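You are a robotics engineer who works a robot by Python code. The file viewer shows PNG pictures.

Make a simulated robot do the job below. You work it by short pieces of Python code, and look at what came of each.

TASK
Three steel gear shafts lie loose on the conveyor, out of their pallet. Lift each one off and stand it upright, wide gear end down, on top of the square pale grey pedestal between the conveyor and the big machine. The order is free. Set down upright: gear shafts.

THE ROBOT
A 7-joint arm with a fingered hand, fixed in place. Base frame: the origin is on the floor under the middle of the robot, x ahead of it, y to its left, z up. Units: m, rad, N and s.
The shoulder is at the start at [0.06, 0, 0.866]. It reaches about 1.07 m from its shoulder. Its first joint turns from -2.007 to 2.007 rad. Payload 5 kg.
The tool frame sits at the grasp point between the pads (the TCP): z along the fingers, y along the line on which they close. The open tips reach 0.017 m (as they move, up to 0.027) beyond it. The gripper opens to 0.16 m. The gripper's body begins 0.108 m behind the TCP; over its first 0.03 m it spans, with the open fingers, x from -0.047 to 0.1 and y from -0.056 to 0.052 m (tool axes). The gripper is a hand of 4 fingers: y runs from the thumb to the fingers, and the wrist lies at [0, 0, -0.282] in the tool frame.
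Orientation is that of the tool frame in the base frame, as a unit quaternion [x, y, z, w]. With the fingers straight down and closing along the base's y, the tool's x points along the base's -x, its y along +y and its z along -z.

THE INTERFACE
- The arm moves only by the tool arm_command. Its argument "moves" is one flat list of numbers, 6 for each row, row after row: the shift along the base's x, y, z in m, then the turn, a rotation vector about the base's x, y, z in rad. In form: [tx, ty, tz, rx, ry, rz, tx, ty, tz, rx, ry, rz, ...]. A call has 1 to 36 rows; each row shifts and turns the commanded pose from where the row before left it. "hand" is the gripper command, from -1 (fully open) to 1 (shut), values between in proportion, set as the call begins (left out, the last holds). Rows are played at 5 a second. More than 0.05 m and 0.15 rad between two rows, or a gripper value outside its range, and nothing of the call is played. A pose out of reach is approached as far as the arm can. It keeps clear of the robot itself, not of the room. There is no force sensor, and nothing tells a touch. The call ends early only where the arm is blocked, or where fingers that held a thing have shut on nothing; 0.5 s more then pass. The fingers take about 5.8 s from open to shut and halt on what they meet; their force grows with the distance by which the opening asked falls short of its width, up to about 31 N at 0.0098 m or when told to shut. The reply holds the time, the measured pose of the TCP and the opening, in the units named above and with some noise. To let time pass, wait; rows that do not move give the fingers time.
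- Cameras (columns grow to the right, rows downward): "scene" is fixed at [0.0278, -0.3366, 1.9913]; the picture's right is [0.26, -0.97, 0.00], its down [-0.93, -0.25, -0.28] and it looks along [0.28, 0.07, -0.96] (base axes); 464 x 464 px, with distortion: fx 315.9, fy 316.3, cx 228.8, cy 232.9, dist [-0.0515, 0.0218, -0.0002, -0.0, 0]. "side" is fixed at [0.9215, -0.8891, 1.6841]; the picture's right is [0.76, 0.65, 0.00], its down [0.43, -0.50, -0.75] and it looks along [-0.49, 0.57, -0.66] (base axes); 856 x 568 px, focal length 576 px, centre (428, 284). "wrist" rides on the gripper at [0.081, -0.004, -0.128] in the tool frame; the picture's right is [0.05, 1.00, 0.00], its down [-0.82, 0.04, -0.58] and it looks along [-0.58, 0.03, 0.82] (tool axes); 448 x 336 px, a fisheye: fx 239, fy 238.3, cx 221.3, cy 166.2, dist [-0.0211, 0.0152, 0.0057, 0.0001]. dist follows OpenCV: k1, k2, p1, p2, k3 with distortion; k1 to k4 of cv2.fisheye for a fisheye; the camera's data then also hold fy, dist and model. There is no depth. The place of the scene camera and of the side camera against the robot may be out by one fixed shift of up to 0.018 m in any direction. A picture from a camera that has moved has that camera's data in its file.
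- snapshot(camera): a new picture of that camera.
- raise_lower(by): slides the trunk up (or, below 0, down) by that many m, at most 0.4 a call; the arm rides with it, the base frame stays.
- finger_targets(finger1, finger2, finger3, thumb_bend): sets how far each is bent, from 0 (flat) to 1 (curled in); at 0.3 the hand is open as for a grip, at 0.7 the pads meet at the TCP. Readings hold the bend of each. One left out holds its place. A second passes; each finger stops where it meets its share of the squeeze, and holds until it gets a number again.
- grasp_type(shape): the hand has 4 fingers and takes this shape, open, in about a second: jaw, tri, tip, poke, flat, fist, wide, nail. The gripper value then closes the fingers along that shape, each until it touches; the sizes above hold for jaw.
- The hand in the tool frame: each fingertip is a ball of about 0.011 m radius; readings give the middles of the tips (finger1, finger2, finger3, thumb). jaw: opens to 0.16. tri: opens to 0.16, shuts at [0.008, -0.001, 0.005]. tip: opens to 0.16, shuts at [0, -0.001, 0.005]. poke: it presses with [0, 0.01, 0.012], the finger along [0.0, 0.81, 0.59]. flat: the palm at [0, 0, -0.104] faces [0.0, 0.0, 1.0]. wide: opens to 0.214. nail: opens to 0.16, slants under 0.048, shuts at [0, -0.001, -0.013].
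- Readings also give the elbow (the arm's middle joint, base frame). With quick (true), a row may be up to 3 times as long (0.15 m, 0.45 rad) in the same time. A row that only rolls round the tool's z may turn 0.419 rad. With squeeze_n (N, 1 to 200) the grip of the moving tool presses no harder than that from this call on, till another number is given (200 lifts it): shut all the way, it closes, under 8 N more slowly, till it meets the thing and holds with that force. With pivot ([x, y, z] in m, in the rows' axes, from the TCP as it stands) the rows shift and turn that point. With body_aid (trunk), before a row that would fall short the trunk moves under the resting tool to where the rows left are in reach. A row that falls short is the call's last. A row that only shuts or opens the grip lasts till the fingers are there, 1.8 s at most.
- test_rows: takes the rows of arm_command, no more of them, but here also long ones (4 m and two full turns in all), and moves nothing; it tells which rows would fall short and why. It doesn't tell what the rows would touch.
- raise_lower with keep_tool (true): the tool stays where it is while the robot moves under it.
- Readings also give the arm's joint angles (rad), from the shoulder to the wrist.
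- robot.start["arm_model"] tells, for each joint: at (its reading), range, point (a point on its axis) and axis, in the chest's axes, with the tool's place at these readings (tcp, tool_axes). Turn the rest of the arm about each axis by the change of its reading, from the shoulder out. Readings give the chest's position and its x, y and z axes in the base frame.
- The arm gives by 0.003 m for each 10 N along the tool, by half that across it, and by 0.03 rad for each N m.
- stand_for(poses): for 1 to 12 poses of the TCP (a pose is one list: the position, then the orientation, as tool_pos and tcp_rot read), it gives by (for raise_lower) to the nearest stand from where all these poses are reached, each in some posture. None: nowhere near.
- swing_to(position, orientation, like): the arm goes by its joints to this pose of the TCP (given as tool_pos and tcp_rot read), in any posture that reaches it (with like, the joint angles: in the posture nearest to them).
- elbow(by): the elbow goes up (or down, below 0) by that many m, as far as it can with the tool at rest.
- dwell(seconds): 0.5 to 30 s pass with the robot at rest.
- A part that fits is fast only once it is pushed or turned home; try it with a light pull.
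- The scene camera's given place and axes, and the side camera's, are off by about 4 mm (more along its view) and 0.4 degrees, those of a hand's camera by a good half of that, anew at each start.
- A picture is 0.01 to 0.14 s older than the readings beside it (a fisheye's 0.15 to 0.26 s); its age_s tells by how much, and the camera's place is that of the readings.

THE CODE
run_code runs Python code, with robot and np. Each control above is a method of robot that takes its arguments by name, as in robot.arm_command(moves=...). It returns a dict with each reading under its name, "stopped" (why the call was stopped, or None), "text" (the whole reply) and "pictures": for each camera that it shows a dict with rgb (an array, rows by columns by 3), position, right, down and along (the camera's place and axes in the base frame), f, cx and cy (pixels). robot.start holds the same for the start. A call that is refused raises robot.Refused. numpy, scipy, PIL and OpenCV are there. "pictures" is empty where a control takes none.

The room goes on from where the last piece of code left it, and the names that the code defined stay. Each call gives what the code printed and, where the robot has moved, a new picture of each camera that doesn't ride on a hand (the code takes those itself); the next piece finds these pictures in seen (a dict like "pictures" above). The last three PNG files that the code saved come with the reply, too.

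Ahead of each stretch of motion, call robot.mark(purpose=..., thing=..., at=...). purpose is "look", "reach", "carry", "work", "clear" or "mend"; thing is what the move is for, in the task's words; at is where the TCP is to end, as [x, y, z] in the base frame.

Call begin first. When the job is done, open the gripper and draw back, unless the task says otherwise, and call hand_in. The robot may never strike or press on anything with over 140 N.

Request:
begin()

```text
The code runs in /workdir/runs/start0.
time: 0.0
tool_pos: [0.4478, 0.3087, 1.042]
tcp_rot: [0.0, 1.0, 0.0, 0.0]
grip_width: 0.16
shape: jaw
bend: [0.3, 0.3, 0.3, 0.3]
fingertips: [[0.0298, 0.0897, 0.0068], [0.0001, 0.0898, 0.0068], [-0.0298, 0.0899, 0.0069], [-0.0001, -0.0916, 0.0041]]
joint angles: [-0.56, 0.188, 0.138, 1.265, -0.735, 2.084, -1.587]
elbow: [0.1507, 0.0657, 1.239]
trunk travel left (down, up): [-0.475, 0.515]
chest position: [-0.0004, 0.0014, 0.8666]
chest axes: [[1.0, -0.0002, 0.0], [0.0002, 1.0, -0.0001], [0.0, 0.0001, 1.0]]
at 0 s; pictures: scene, side
```

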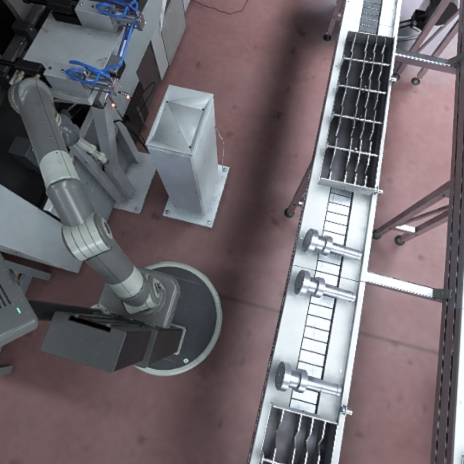

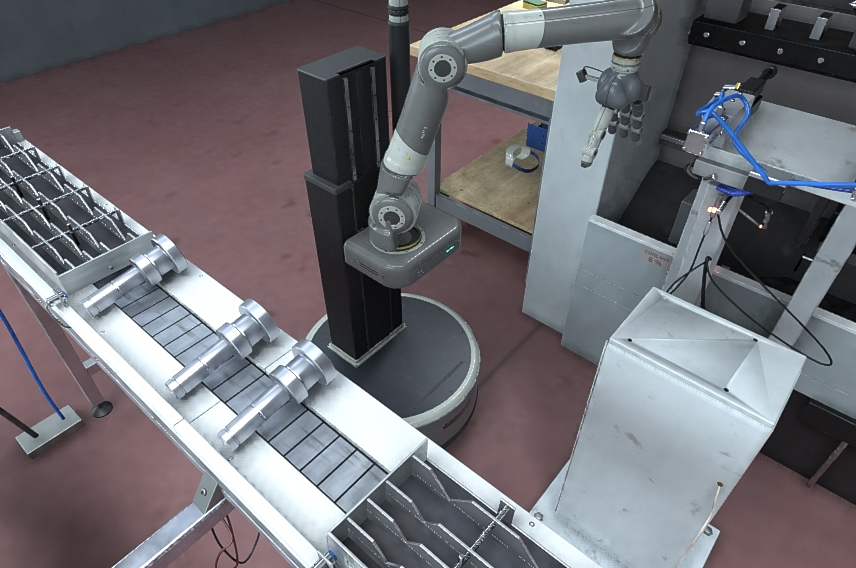

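```python
import cv2, json
from PIL import Image
s=robot.start
print(s.keys())
for k,v in s.items():
    if k not in('pictures',): print(k,v)
for n,p in s['pictures'].items():
    print(n,{k:(v if k!='rgb' else v.shape) for k,v in p.items()})
def crop(p,box,sc,name):
    im=Image.fromarray(p['rgb'] if isinstance(p,dict) else p).crop(box)
    im=im.resize((im.width*sc,im.height*sc),Image.BICUBIC); im.save(name)
crop(s['pictures']['scene'],(260,210,380,410),6,'a.png')
crop(s['pictures']['side'],(70,220,350,470),4,'b.png')
crop(s['pictures']['side'],(580,270,830,450),4,'c.png')
```

```text
dict_keys(['stopped', 'text', 'time', 'tool_pos', 'tcp_rot', 'grip_width', 'shape', 'bend', 'fingertips', 'joint angles', 'elbow', 'trunk travel left (down, up)', 'chest position', 'chest axes', 'pictures', 'arm_model'])
stopped None
text time: 0.0
tool_pos: [0.4478, 0.3087, 1.042]
tcp_rot: [0.0, 1.0, 0.0, 0.0]
grip_width: 0.16
shape: jaw
bend: [0.3, 0.3, 0.3, 0.3]
fingertips: [[0.0298, 0.0897, 0.0068], [0.0001, 0.0898, 0.0068], [-0.0298, 0.0899, 0.0069], [-0.0001, -0.0916, 0.0041]]
joint angles: [-0.56, 0.188, 0.138, 1.265, -0.735, 2.084, -1.587]
elbow: [0.1507, 0.0657, 1.239]
trunk travel left (down, up): [-0.475, 0.515]
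chest position: [-0.0004, 0.0014, 0.8666]
chest axes: [[1.0, -0.0002, 0.0], [0.0002, 1.0, -0.0001], [0.0, 0.0001, 1.0]]
time 0.0
tool_pos [0.4478, 0.3087, 1.042]
tcp_rot [0.0, 1.0, 0.0, 0.0]
grip_width 0.16
shape jaw
bend [0.3, 0.3, 0.3, 0.3]
fingertips [[0.0298, 0.0897, 0.0068], [0.0001, 0.0898, 0.0068], [-0.0298, 0.0899, 0.0069], [-0.0001, -0.0916, 0.0041]]
joint angles [-0.56, 0.188, 0.138, 1.265, -0.735, 2.084, -1.587]
elbow [0.1507, 0.0657, 1.239]
trunk travel left (down, up) [-0.475, 0.515]
chest position [-0.0004, 0.0014, 0.8666]
chest axes [[1.0, -0.0002, 0.0], [0.0002, 1.0, -0.0001], [0.0, 0.0001, 1.0]]
arm_model {'at': [-0.5606, 0.18902, 0.13718, 1.26467, -0.73426, 2.08462, -1.5865], 'range': [[-1.95477, 1.95477], [-0.31416, 2.70526], [-2.56563, 2.56563], [0.03491, 2.56563], [-2.86234, 2.86234], [-2.86234, 2.86234], [-3.00197, 3.00197]], 'point': [[0.06, -0.0001, -0.0999], [0.06, -0.0001, 0.0001], [0.0784, 0.0115, 0.1141], [0.1512, 0.0635, 0.3727], [0.2444, 0.1395, 0.4269], [0.4488, 0.3089, 0.4586], [0.4488, 0.3089, 0.3886]], 'axis': [[0.0, 0.0001, -1.0], [-0.5317, 0.8469, 0.0001], [0.1592, 0.0998, 0.9822], [-0.6405, 0.7675, 0.0258], [0.7643, 0.6338, 0.1186], [0.0139, 0.8659, -0.5], [0.0, 0.0002, -1.0]], 'slides': [False, False, False, False, False, False, False], 'tcp': [0.4488, 0.309, 0.1768], 'tool_axes': [[-1.0, 0.0003, 0.0], [0.0003, 1.0, 0.0002], [0.0, 0.0002, -1.0]]}
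scene {'position': array([ 0.0278, -0.3366,  1.9913]), 'right': array([ 0.2577, -0.9662,  0.    ]), 'down': array([-0.9262, -0.247 , -0.285 ]), 'along': array([ 0.2753,  0.0734, -0.9585]), 'f': 315.9, 'cx': 228.8, 'cy': 232.9, 'fy': 316.3, 'dist': array([-0.0515,  0.0218, -0.0002, -0.    ,  0.    ]), 'model': 'radial', 'age_s': 0.07, 'rgb': (464, 464, 3)}
wrist {'position': array([0.3694, 0.3047, 1.1703]), 'right': array([-5.010e-02,  9.988e-01, -7.000e-04]), 'down': array([0.8149, 0.0412, 0.5781]), 'along': array([ 0.5774,  0.0283, -0.816 ]), 'f': 239.0, 'cx': 221.3, 'cy': 166.2, 'fy': 238.3, 'dist': array([-0.0211,  0.0152,  0.0057,  0.0001]), 'model': 'fisheye', 'age_s': 0.256, 'rgb': (336, 448, 3)}
side {'position': array([ 0.9215, -0.8891,  1.6841]), 'right': array([0.7598, 0.6501, 0.    ]), 'down': array([ 0.432 , -0.5049, -0.7473]), 'along': array([-0.4858,  0.5678, -0.6645]), 'f': 575.5, 'cx': 428.0, 'cy': 284.0, 'age_s': 0.093, 'rgb': (568, 856, 3)}
at 0 s; pictures: a.png, b.png, c.png
```

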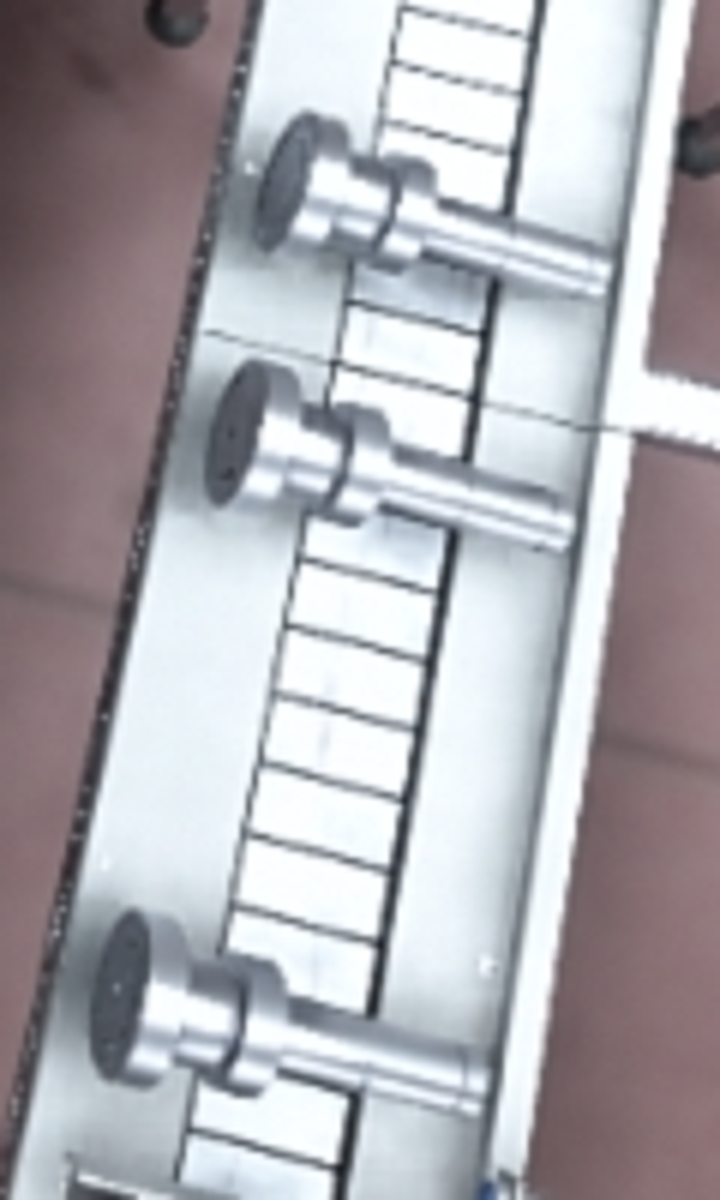

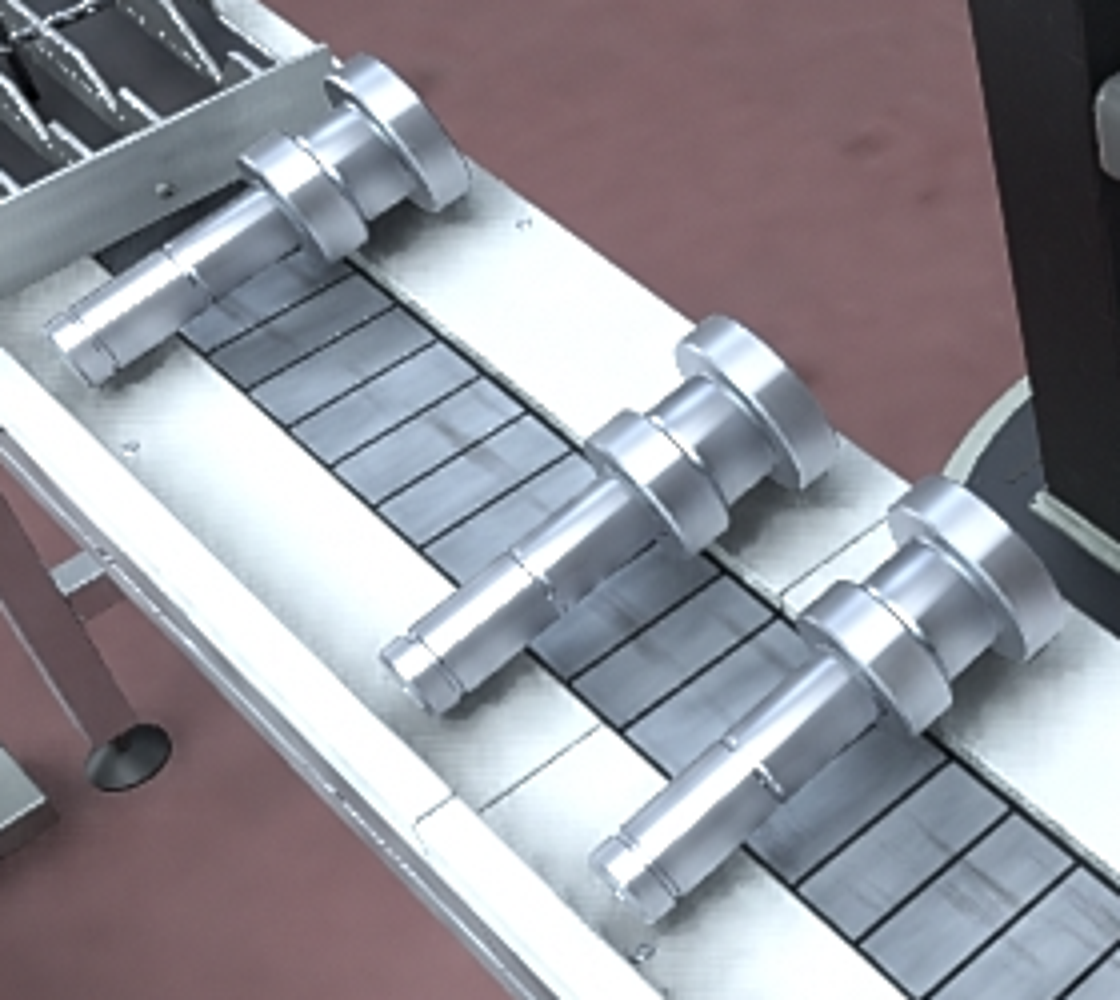

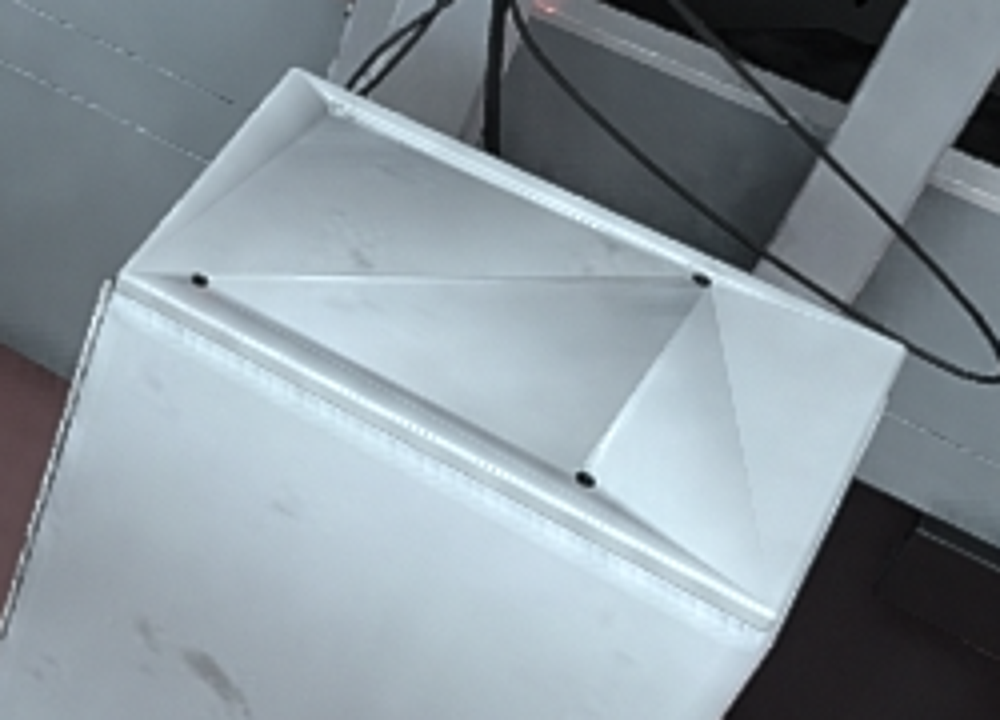

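```python
P0=s['pictures']
crop(P0['scene'],(130,70,250,240),6,'a.png')
crop(P0['wrist'],(0,0,448,336),2,'b.png')
crop(P0['side'],(540,0,856,300),3,'c.png')
```

```text
at 0 s; pictures: a.png, b.png, c.png
```

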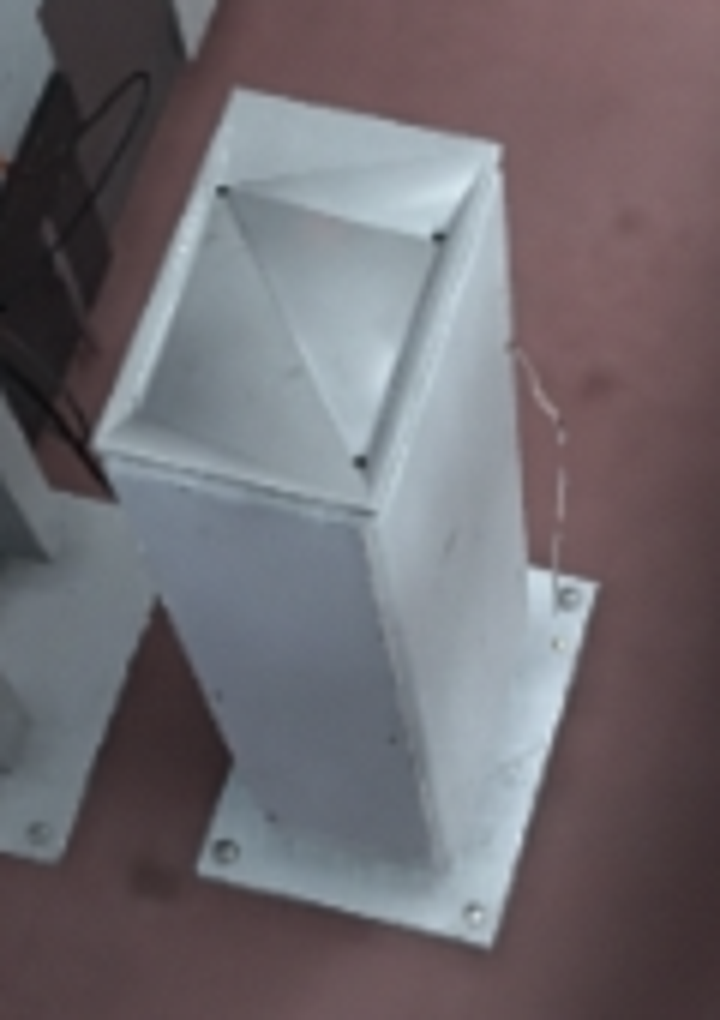

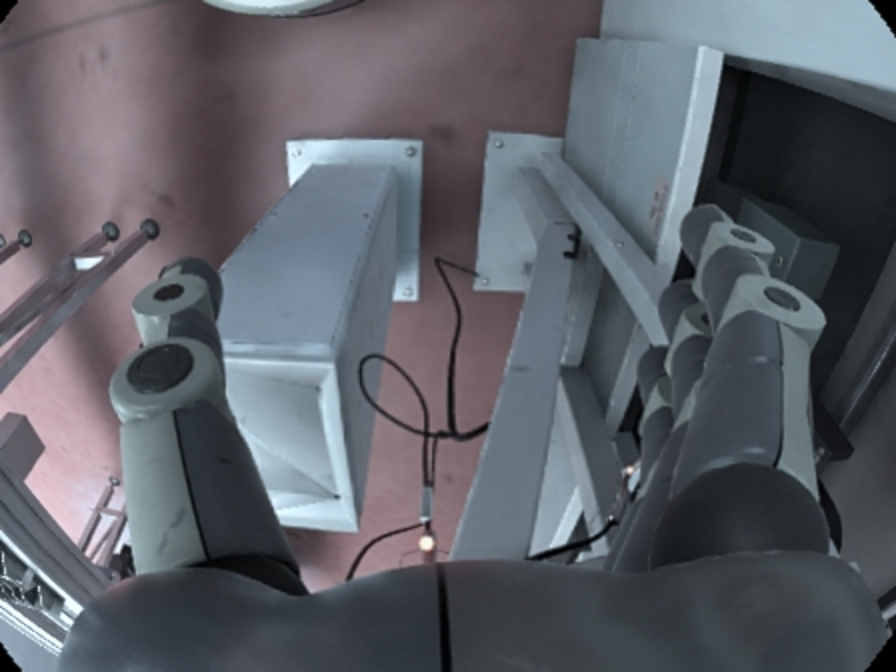

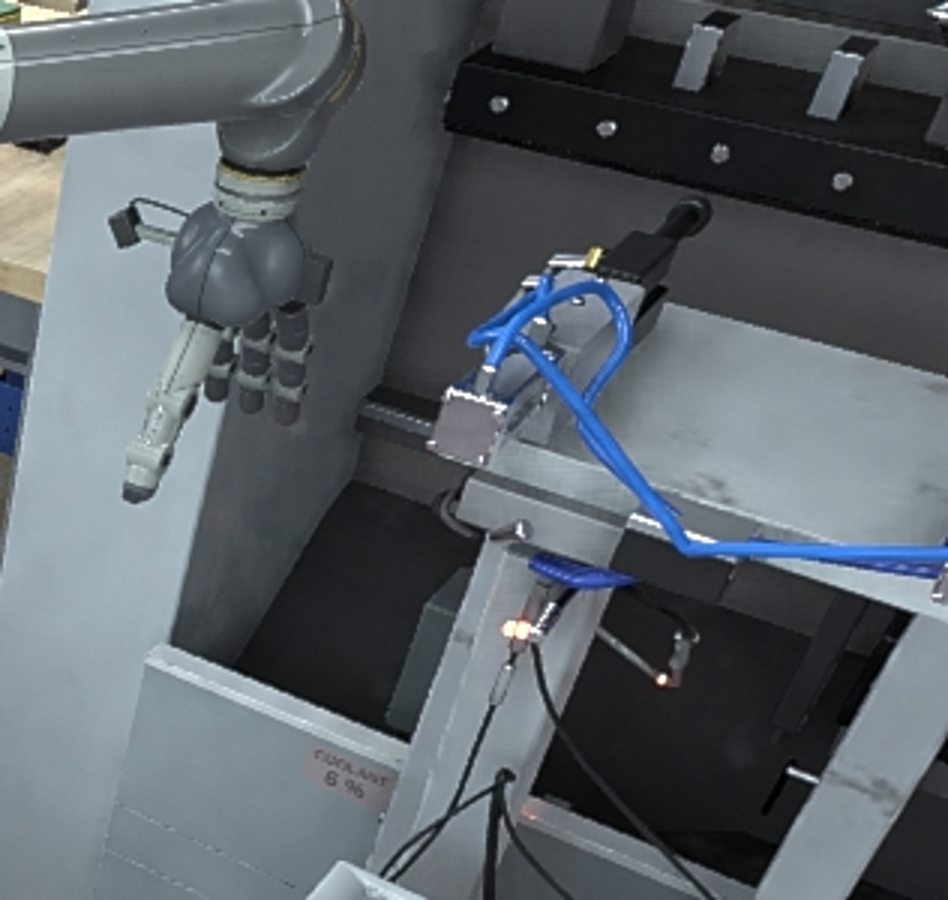

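```python
from scipy.spatial.transform import Rotation as Rot
from scipy.optimize import least_squares
def Km(p): return np.array([[p['f'],0,p['cx']],[0,p.get('fy',p['f']),p['cy']],[0,0,1.]])
def Rm(p): return np.array([p['right'],p['down'],p['along']])
def ray(p,uv):
    uv=np.array(uv,float).reshape(1,1,2)
    m=p.get('model')
    if m=='fisheye': n=cv2.fisheye.undistortPoints(uv,Km(p),np.array(p['dist'],float))
    elif m: n=cv2.undistortPoints(uv,Km(p),np.array(p['dist'],float))
    else: n=cv2.undistortPoints(uv,Km(p),None)
    d=Rm(p).T@np.array([n[0,0,0],n[0,0,1],1]); return np.array(p['position']),d/np.linalg.norm(d)
def proj(p,X):
    X=np.atleast_2d(X); c=(X-p['position'])@Rm(p).T
    m=p.get('model')
    if m=='fisheye':
        r=np.hypot(c[:,0],c[:,1]); th=np.arctan2(r,c[:,2]); k=p['dist']
        td=th*(1+k[0]*th**2+k[1]*th**4+k[2]*th**6+k[3]*th**8); r=np.maximum(r,1e-9)
        return np.c_[p['f']*td*c[:,0]/r+p['cx'],p['fy']*td*c[:,1]/r+p['cy']]
    uv,_=cv2.projectPoints(c.reshape(-1,1,3),np.zeros(3),np.zeros(3),Km(p),np.array(p['dist'],float) if m else None)
    return uv.reshape(-1,2)
def tri(obs):
    A=np.zeros((3,3));b=np.zeros(3);rs=[]
    for p,uv in obs:
        o,d=ray(p,uv);M=np.eye(3)-np.outer(d,d);A+=M;b+=M@o;rs.append((o,M))
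    X=np.linalg.solve(A,b); return X,[float(np.linalg.norm(M@(X-o))) for o,M in rs]
def onz(p,uv,z):
    o,d=ray(p,uv); return o+d*(z-o[2])/d[2]
def un(xy,org,sc): return (org[0]+(xy[0]+.5)/sc-.5,org[1]+(xy[1]+.5)/sc-.5)
np.set_printoptions(precision=4,suppress=True)
SC,SD,WR=P0['scene'],P0['side'],P0['wrist']
pairs={'B':((236,89),(906,347)),'C':((501,146),(775,622)),'D':((376,510),(117,277)),'A':((95,447),(295,68)),'h1':((223,190),(702,279)),'h2':((438,237),(585,479)),'h3':((360,461),(200,279))}
for k,(a,b) in pairs.items():
    print(k,*tri([(SC,un(a,(130,70),6)),(SD,un(b,(580,270),4))]))
# wrist
for k,w in {'B':(358,531),'A':(333,362),'h1':(338,497)}.items():
    a,b=pairs[k]
    print(k,'w+scene',*tri([(SC,un(a,(130,70),6)),(WR,un(w,(0,0),2))]),'w+side',*tri([(SD,un(b,(580,270),4)),(WR,un(w,(0,0),2))]))
# shaft tips etc
for k,(a,b) in {'tip1':((612,277),(625,888)),'tip2':((572,530),(412,684)),'tip3':((485,1092),(72,355)),'screw':((487,965),(131,448)),'screw2':((104,862),(523,223)),'seam':((478,403),(598,724)),'seam2':((333,364),(783,592))}.items():
    print(k,*tri([(SC,un(a,(260,210),6)),(SD,un(b,(70,220),4))]))
```

```text
B [1.0019 0.2135 0.7866] [0.00035144378557839666, 0.0003514437855783667]
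C [ 1.0031 -0.0017  0.7838] [0.001325570792211751, 0.0013255707922117535]
D [ 0.6714 -0.0032  0.7864] [0.0022743385123306635, 0.0022743385123307116]
A [0.6711 0.2126 0.7866] [0.00018417315014656504, 0.00018417315014641978]
h1 [0.9068 0.1918 0.789 ] [0.0005076693580158999, 0.0005076693580162376]
h2 [0.9072 0.0204 0.7878] [0.0012314237014282952, 0.0012314237014284242]
h3 [0.7058 0.0196 0.7897] [0.0012846206285900786, 0.0012846206285901727]
B w+scene [0.9906 0.2082 0.8045] [0.0028782950699860303, 0.002878295069986124] w+side [1.0028 0.206  0.7965] [0.0036844245400373798, 0.003684424540037141]
A w+scene [0.667  0.2077 0.8018] [0.003890083824980028, 0.003890083824980012] w+side [0.6749 0.2055 0.7948] [0.002442315924965155, 0.002442315924965111]
h1 w+scene [0.8996 0.1884 0.8052] [0.004076206902884867, 0.00407620690288508] w+side [0.9091 0.1861 0.7982] [0.004586128880824791, 0.004586128880824641]
tip1 [ 0.3716 -0.7173  0.9327] [0.002556803615030043, 0.0025568036150299496]
tip2 [ 0.2235 -0.7169  0.9314] [0.0024552009653428354, 0.002455200965342746]
tip3 [-0.0712 -0.7169  0.9326] [0.0033804987696388917, 0.0033804987696391406]
screw [-0.0134 -0.7196  0.9114] [0.0015363976791208879, 0.0015363976791210184]
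screw2 [-0.0144 -0.5106  0.9114] [0.0026247600164938903, 0.002624760016493729]
seam [ 0.2828 -0.6673  0.908 ] [0.004149800362963766, 0.004149800362963891]
seam2 [ 0.2844 -0.5778  0.9113] [0.0007862664530582376, 0.0007862664530584761]
at 0 s; pictures: none, as the robot has not moved
```

```python
def snap(cam,n=1):
    ps=[robot.snapshot(camera=cam)['pictures'][cam] for _ in range(n)]
    p=dict(ps[-1]); p['rgb']=np.clip(np.mean([q['rgb'].astype(float) for q in ps],0)+.5,0,255).astype(np.uint8)
    for k in('position','right','down','along'): p[k]=np.mean([q[k] for q in ps],0)
    return p
SC=snap('scene',4);SD=snap('side',4);WR=snap('wrist',3)
crop(SD,(205,325,345,460),8,'a.png')
crop(SC,(290,220,370,310),12,'b.png')
crop(SD,(565,40,665,180),8,'c.png')
```

```text
at 0 s; pictures: a.png, b.png, c.png
```

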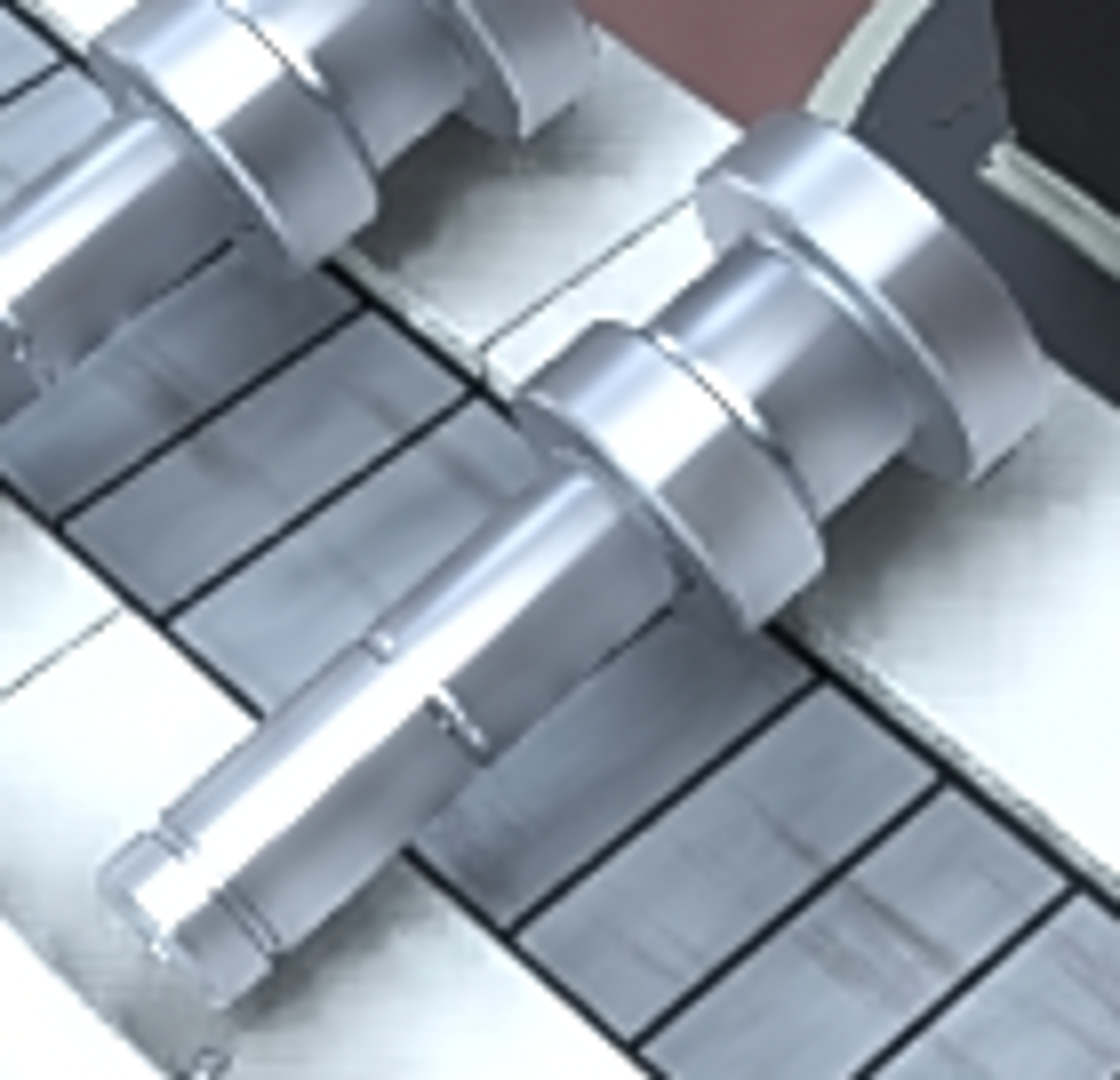

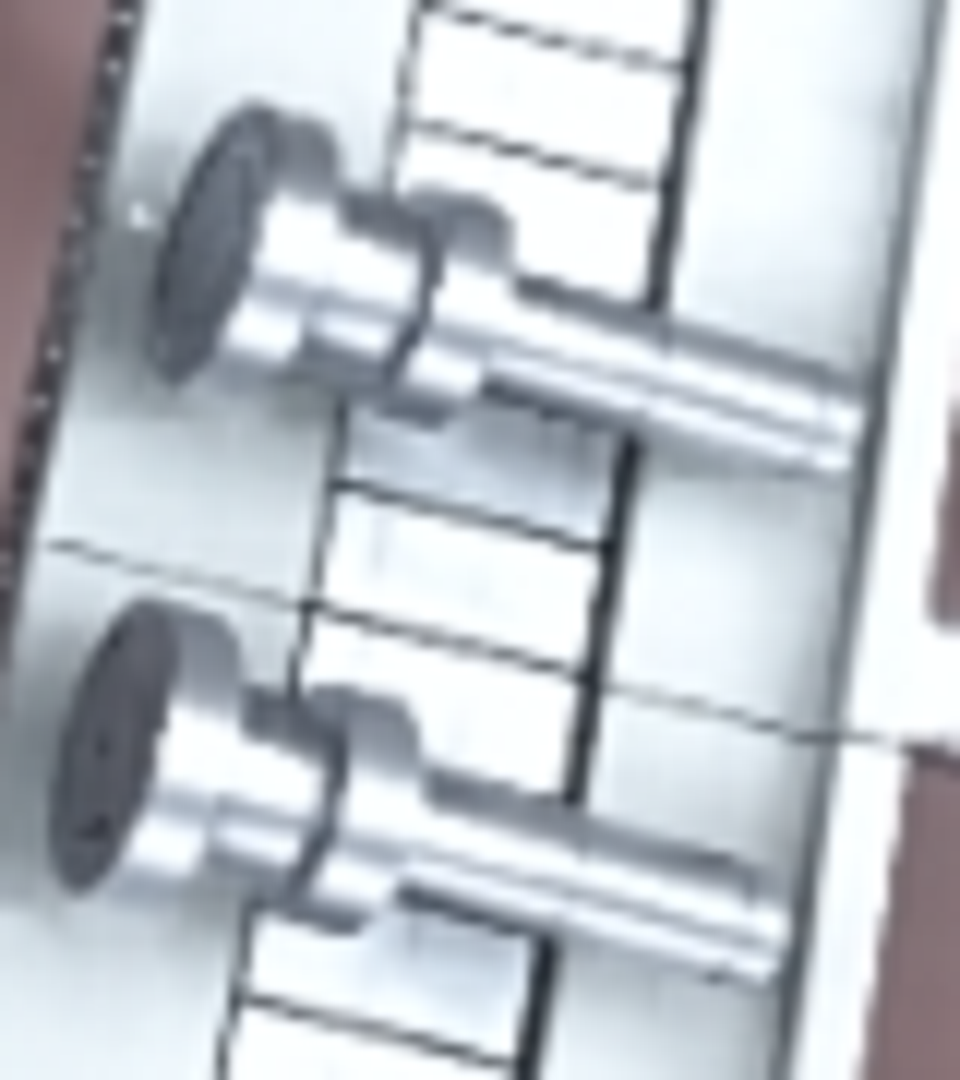

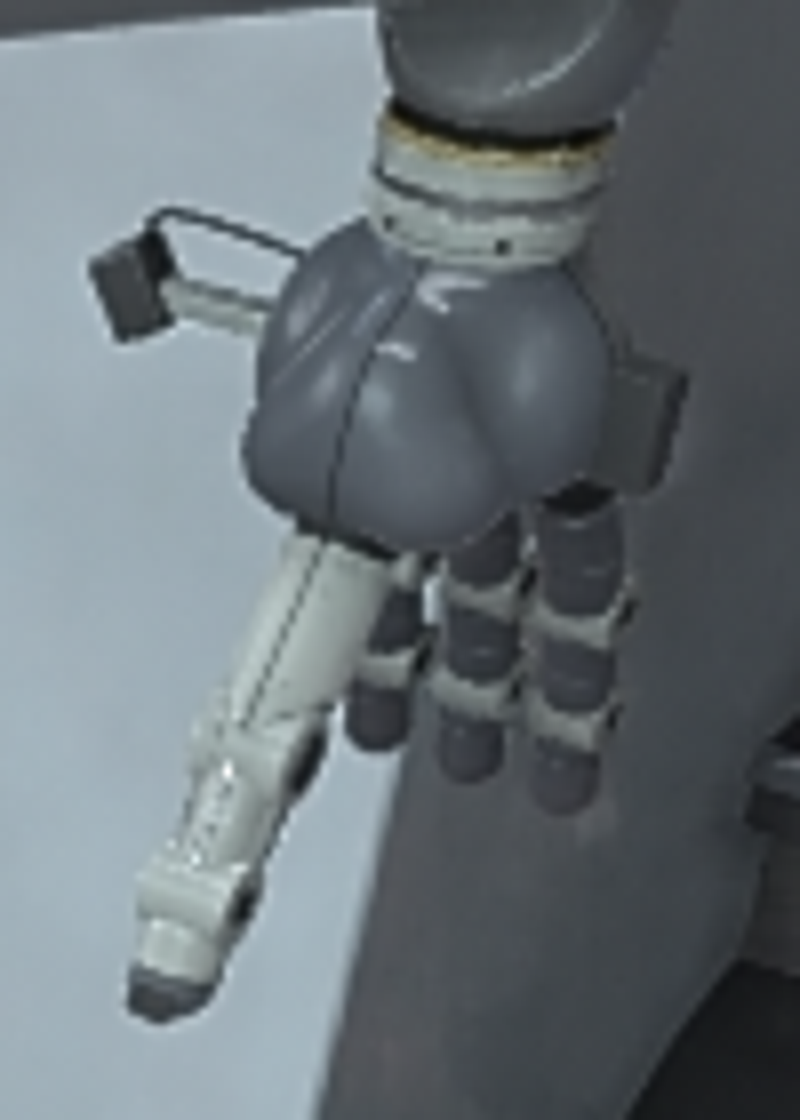

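```python
def axis(yaw,tilt): return np.array([np.sin(yaw)*np.cos(tilt),-np.cos(yaw)*np.cos(tilt),-np.sin(tilt)])
def circ(b,a,s_,r,n=360):
    u=np.cross(a,[0.3,0.1,1.] if abs(a[2])<.8 else [1,0,0.]);u/=np.linalg.norm(u);v=np.cross(a,u);t=np.linspace(0,2*np.pi,n+1)
    return b+a*s_+r*(np.outer(np.cos(t),u)+np.outer(np.sin(t),v))
def dcirc(p,uvs,b,a,s_,r):
    c=proj(p,circ(b,a,s_,r,120)); out=[]
    A=c[:-1];D=c[1:]-c[:-1]
    for uv in uvs:
        w=np.array(uv)-A;t=np.clip((w*D).sum(1)/(D*D).sum(1),0,1);e=w-t[:,None]*D;d=np.hypot(*e.T);i=d.argmin()
        out.append(d[i]*np.sign(D[i,0]*e[i,1]-D[i,1]*e[i,0]))
    return out
def dcyl(p,uvs,b,a,r):
    out=[]
    for uv in uvs:
        o,d=ray(p,uv);n=np.cross(a,d);n/=np.linalg.norm(n);out.append((abs(n@(o-b))-r)*p['f']/np.linalg.norm(o-b))
    return out
U=lambda l,o,sc:[un(x,o,sc) for x in l]
sd=lambda l:U(l,(205,325),8); sc_=lambda l:U(l,(290,220),12)
def res(q):
    b=q[:3];a=axis(q[3],q[4]);R1,Rn,R2,Rs,Rs2,s1,s2,s3,L=q[5:14]
    bs=b+np.array([q[14],q[14]*1.6,0])
    r=[]
    r+=dcirc(SD,sd([(790,110),(850,133),(930,200),(1000,290),(1050,370)]),b,a,0,R1)
    r+=dcirc(SD,sd([(697,185),(725,173),(790,215),(860,280),(930,370),(970,450),(972,480),(935,475),(705,235)]),b,a,s1,R1)
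    r+=dcirc(SD,sd([(600,320),(650,340),(730,410),(790,475),(822,550)]),b,a,s2,R2)
    r+=dcirc(SD,sd([(515,400),(540,395),(600,440),(680,525),(740,605),(750,632)]),b,a,s3,R2)
    r+=dcyl(SD,sd([(650,325),(720,260),(830,520),(900,460)]),b,a,Rn)
    r+=dcyl(SD,sd([(380,630),(540,475),(500,750),(660,620)]),b,a,Rs)
    r+=dcyl(SD,sd([(170,820),(350,650),(290,945),(470,775)]),b,a,Rs2)
    r+=dcirc(SD,sd([(100,875),(215,1005)]),b,a,L,Rs2-.001)
    r+=dcirc(SC,sc_([(255,103),(200,160),(155,270),(150,340),(175,385),(215,350),(255,260),(278,160)]),bs,a,0,R1)
    r+=dcyl(SC,sc_([(540,275),(640,305),(500,392),(600,425)]),bs,a,Rs)
    r+=dcirc(SC,sc_([(865,410),(850,465)]),bs,a,L,Rs2-.001)
    return np.array(r)
f=least_squares(res,[.372,-.51,.955,0,.12,.043,.027,.035,.018,.018,.025,.06,.085,.21,0],x_scale=.01,diff_step=None)
print(f.x,np.std(f.fun))
def overlay(p,box,sc,curves,name,pts=()):
    im=np.array(Image.fromarray(p['rgb']).crop(box).resize(((box[2]-box[0])*sc,(box[3]-box[1])*sc),Image.BICUBIC))
    T=lambda X:((proj(p,X)-np.array(box[:2])+.5)*sc-.5)
    for c in curves: cv2.polylines(im,[np.round(T(c)).astype(np.int32)],False,(255,0,0),1,cv2.LINE_AA)
    for X in pts: cv2.circle(im,tuple(int(v) for v in T(X)[0]),3,(0,255,0),-1)
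    Image.fromarray(im).save(name)
def tipsw(r): return np.array(r['tool_pos'])+Rot.from_quat(r['tcp_rot']).apply(r['fingertips'])
def ball(p,X,r=.011):
    a=X-p['position'];a/=np.linalg.norm(a);return circ(X,a,0,r,40)
overlay(SD,(565,40,665,180),8,[ball(SD,X) for X in tipsw(s)],'a.png')
overlay(SC,(30,90,130,190),8,[ball(SC,X) for X in tipsw(s)],'b.png')
overlay(WR,(0,0,448,336),3,[ball(WR,X) for X in tipsw(s)],'c.png')
```

```text
[ 0.375  -0.5132  0.9653 -0.0195  0.173   0.0431  0.0271  4.4408  0.0176
  0.017   0.0359 -0.7316 -0.6052  0.2065 -0.0048] 1.3008738889516942
at 0 s; pictures: a.png, b.png, c.png
```

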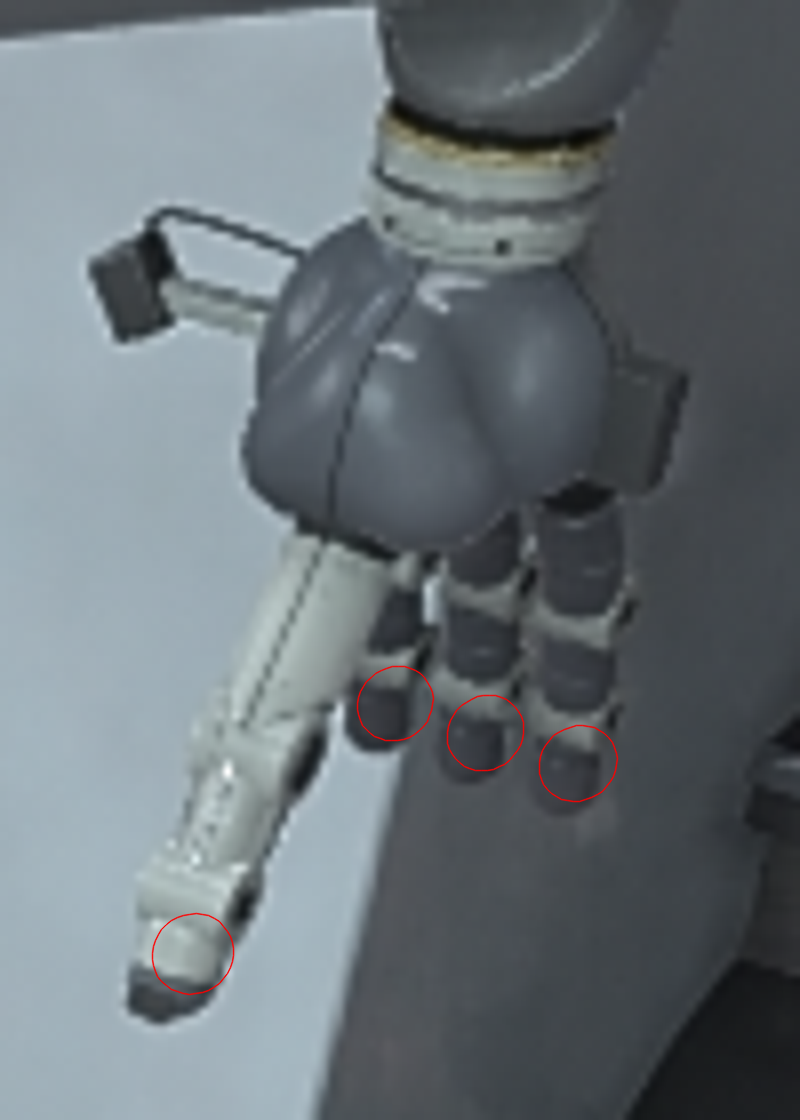

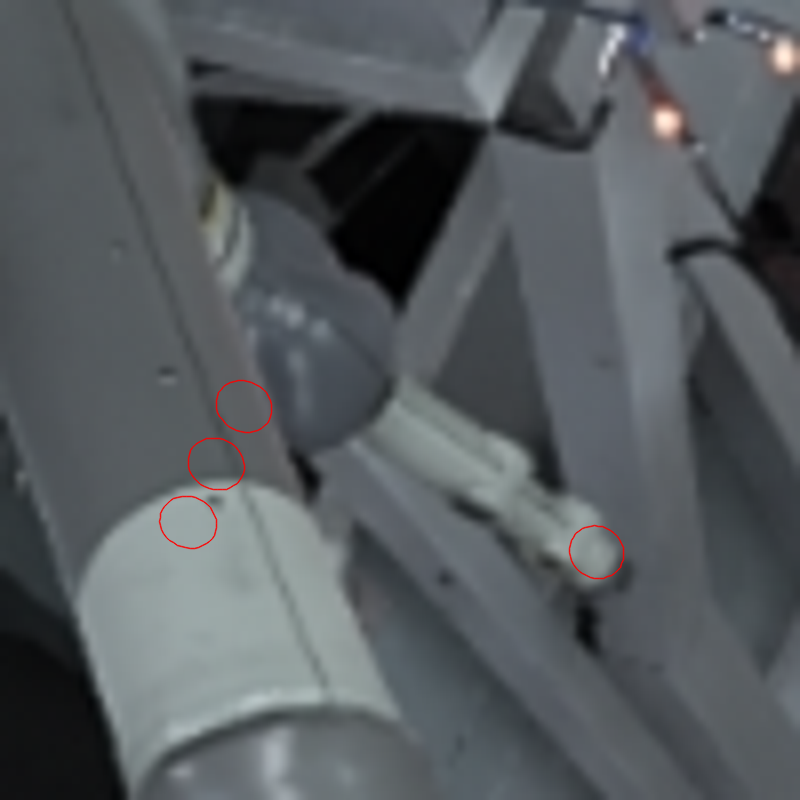

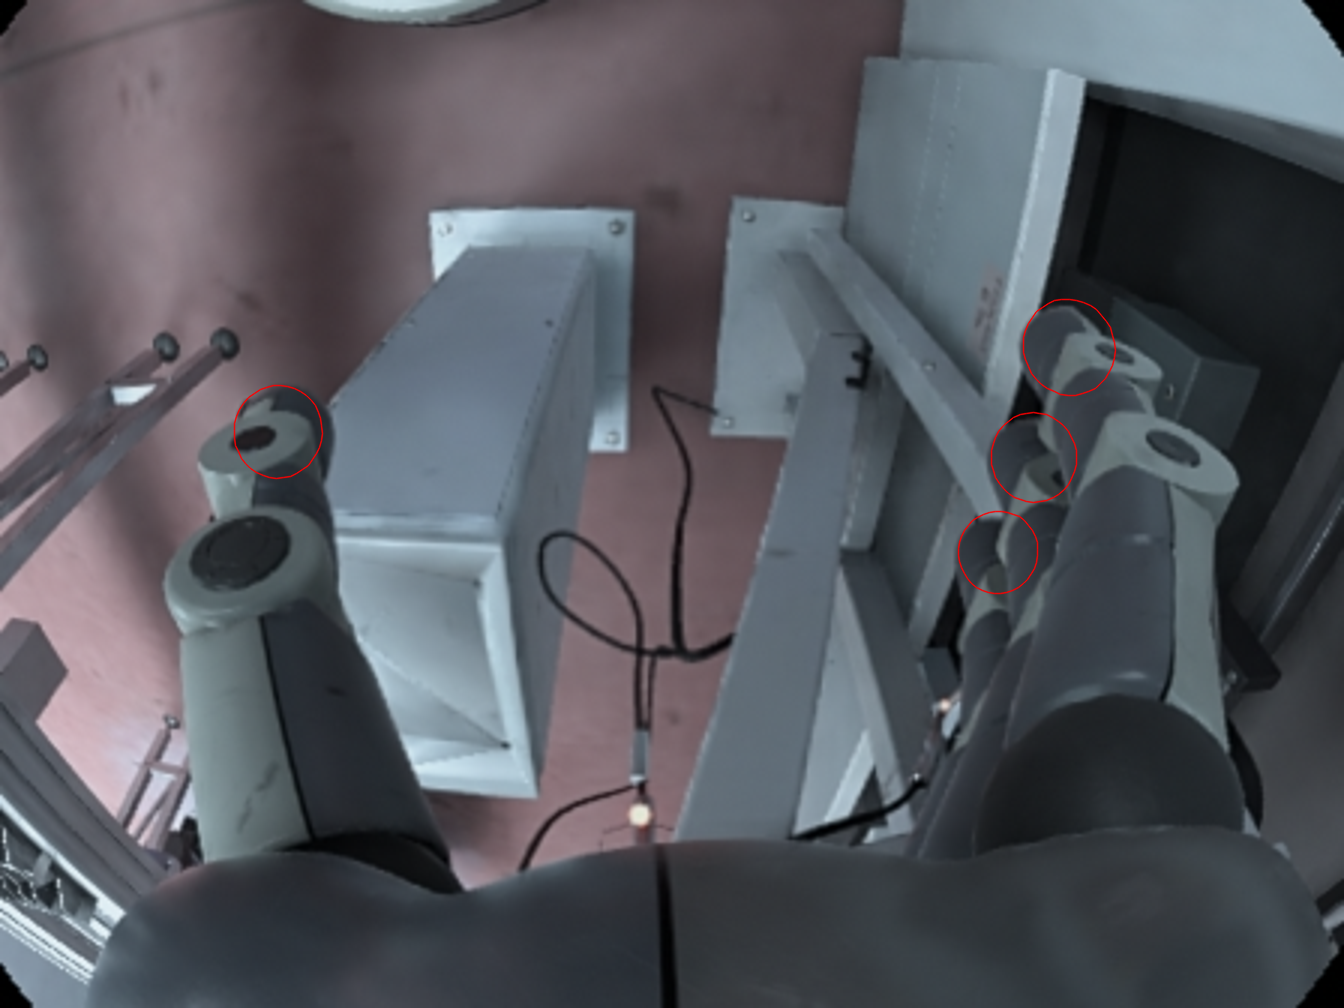

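```python
q0=np.array([.375,-.513,.96,0,.15,.043,.027,.035,.018,.017,.025,.06,.085,.207,0])
w=np.array([.02,.02,.02,.1,.1,.008,.008,.008,.005,.005,.012,.012,.012,.02,.008])
f=least_squares(lambda q:np.r_[res(q),(q-q0)/w*.3],q0+1e-4,bounds=(q0-w,q0+w),x_scale=w,loss='soft_l1')
print(f.x,np.std(f.fun)); print(f.fun.round(1))
q=f.x
prof=[(0,q[5]),(q[10],q[5]),(q[10],q[6]),(q[11],q[6]),(q[11],q[7]),(q[12],q[7]),(q[12],q[8]),(q[13],q[9])]
def shaftcurves(b,a,prof=None):
    return [circ(np.array(b),np.array(a),s_,r,60) for s_,r in (prof or PROF)]
PROF=prof
cv=shaftcurves(q[:3],axis(q[3],q[4]))
overlay(SD,(205,325,345,460),8,cv,'a.png')
overlay(SC,(290,220,370,310),12,cv,'b.png')
```

```text
[ 0.3695 -0.5248  0.9546 -0.0038  0.1391  0.0419  0.0273  0.0338  0.0177
  0.017   0.0213  0.0553  0.0767  0.1931  0.0018] 0.3188921953998661
[ 0.   0.2  0.2 -0.5  0.   0.   0.8  0.3  0.1 -0.4 -0.8 -0.3 -0.2  0.2
  0.  -0.1  0.   0.5 -0.6 -0.   0.  -0.1 -0.3  0.1  0.2 -0.5 -0.2  0.1
  0.6 -0.8  0.4 -0.6  0.8 -0.7  0.2  0.1 -0.3  0.6  0.2  0.2  0.1 -0.4
 -0.2 -0.2 -0.2 -0.  -0.3  0.1  0.2 -0.2  0.   0.1 -0.  -0.1 -0.2 -0.1
 -0.  -0.  -0.   0.  -0.  -0.   0.  -0.1 -0.1 -0.2 -0.2  0.1]
at 0 s; pictures: a.png, b.png
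```

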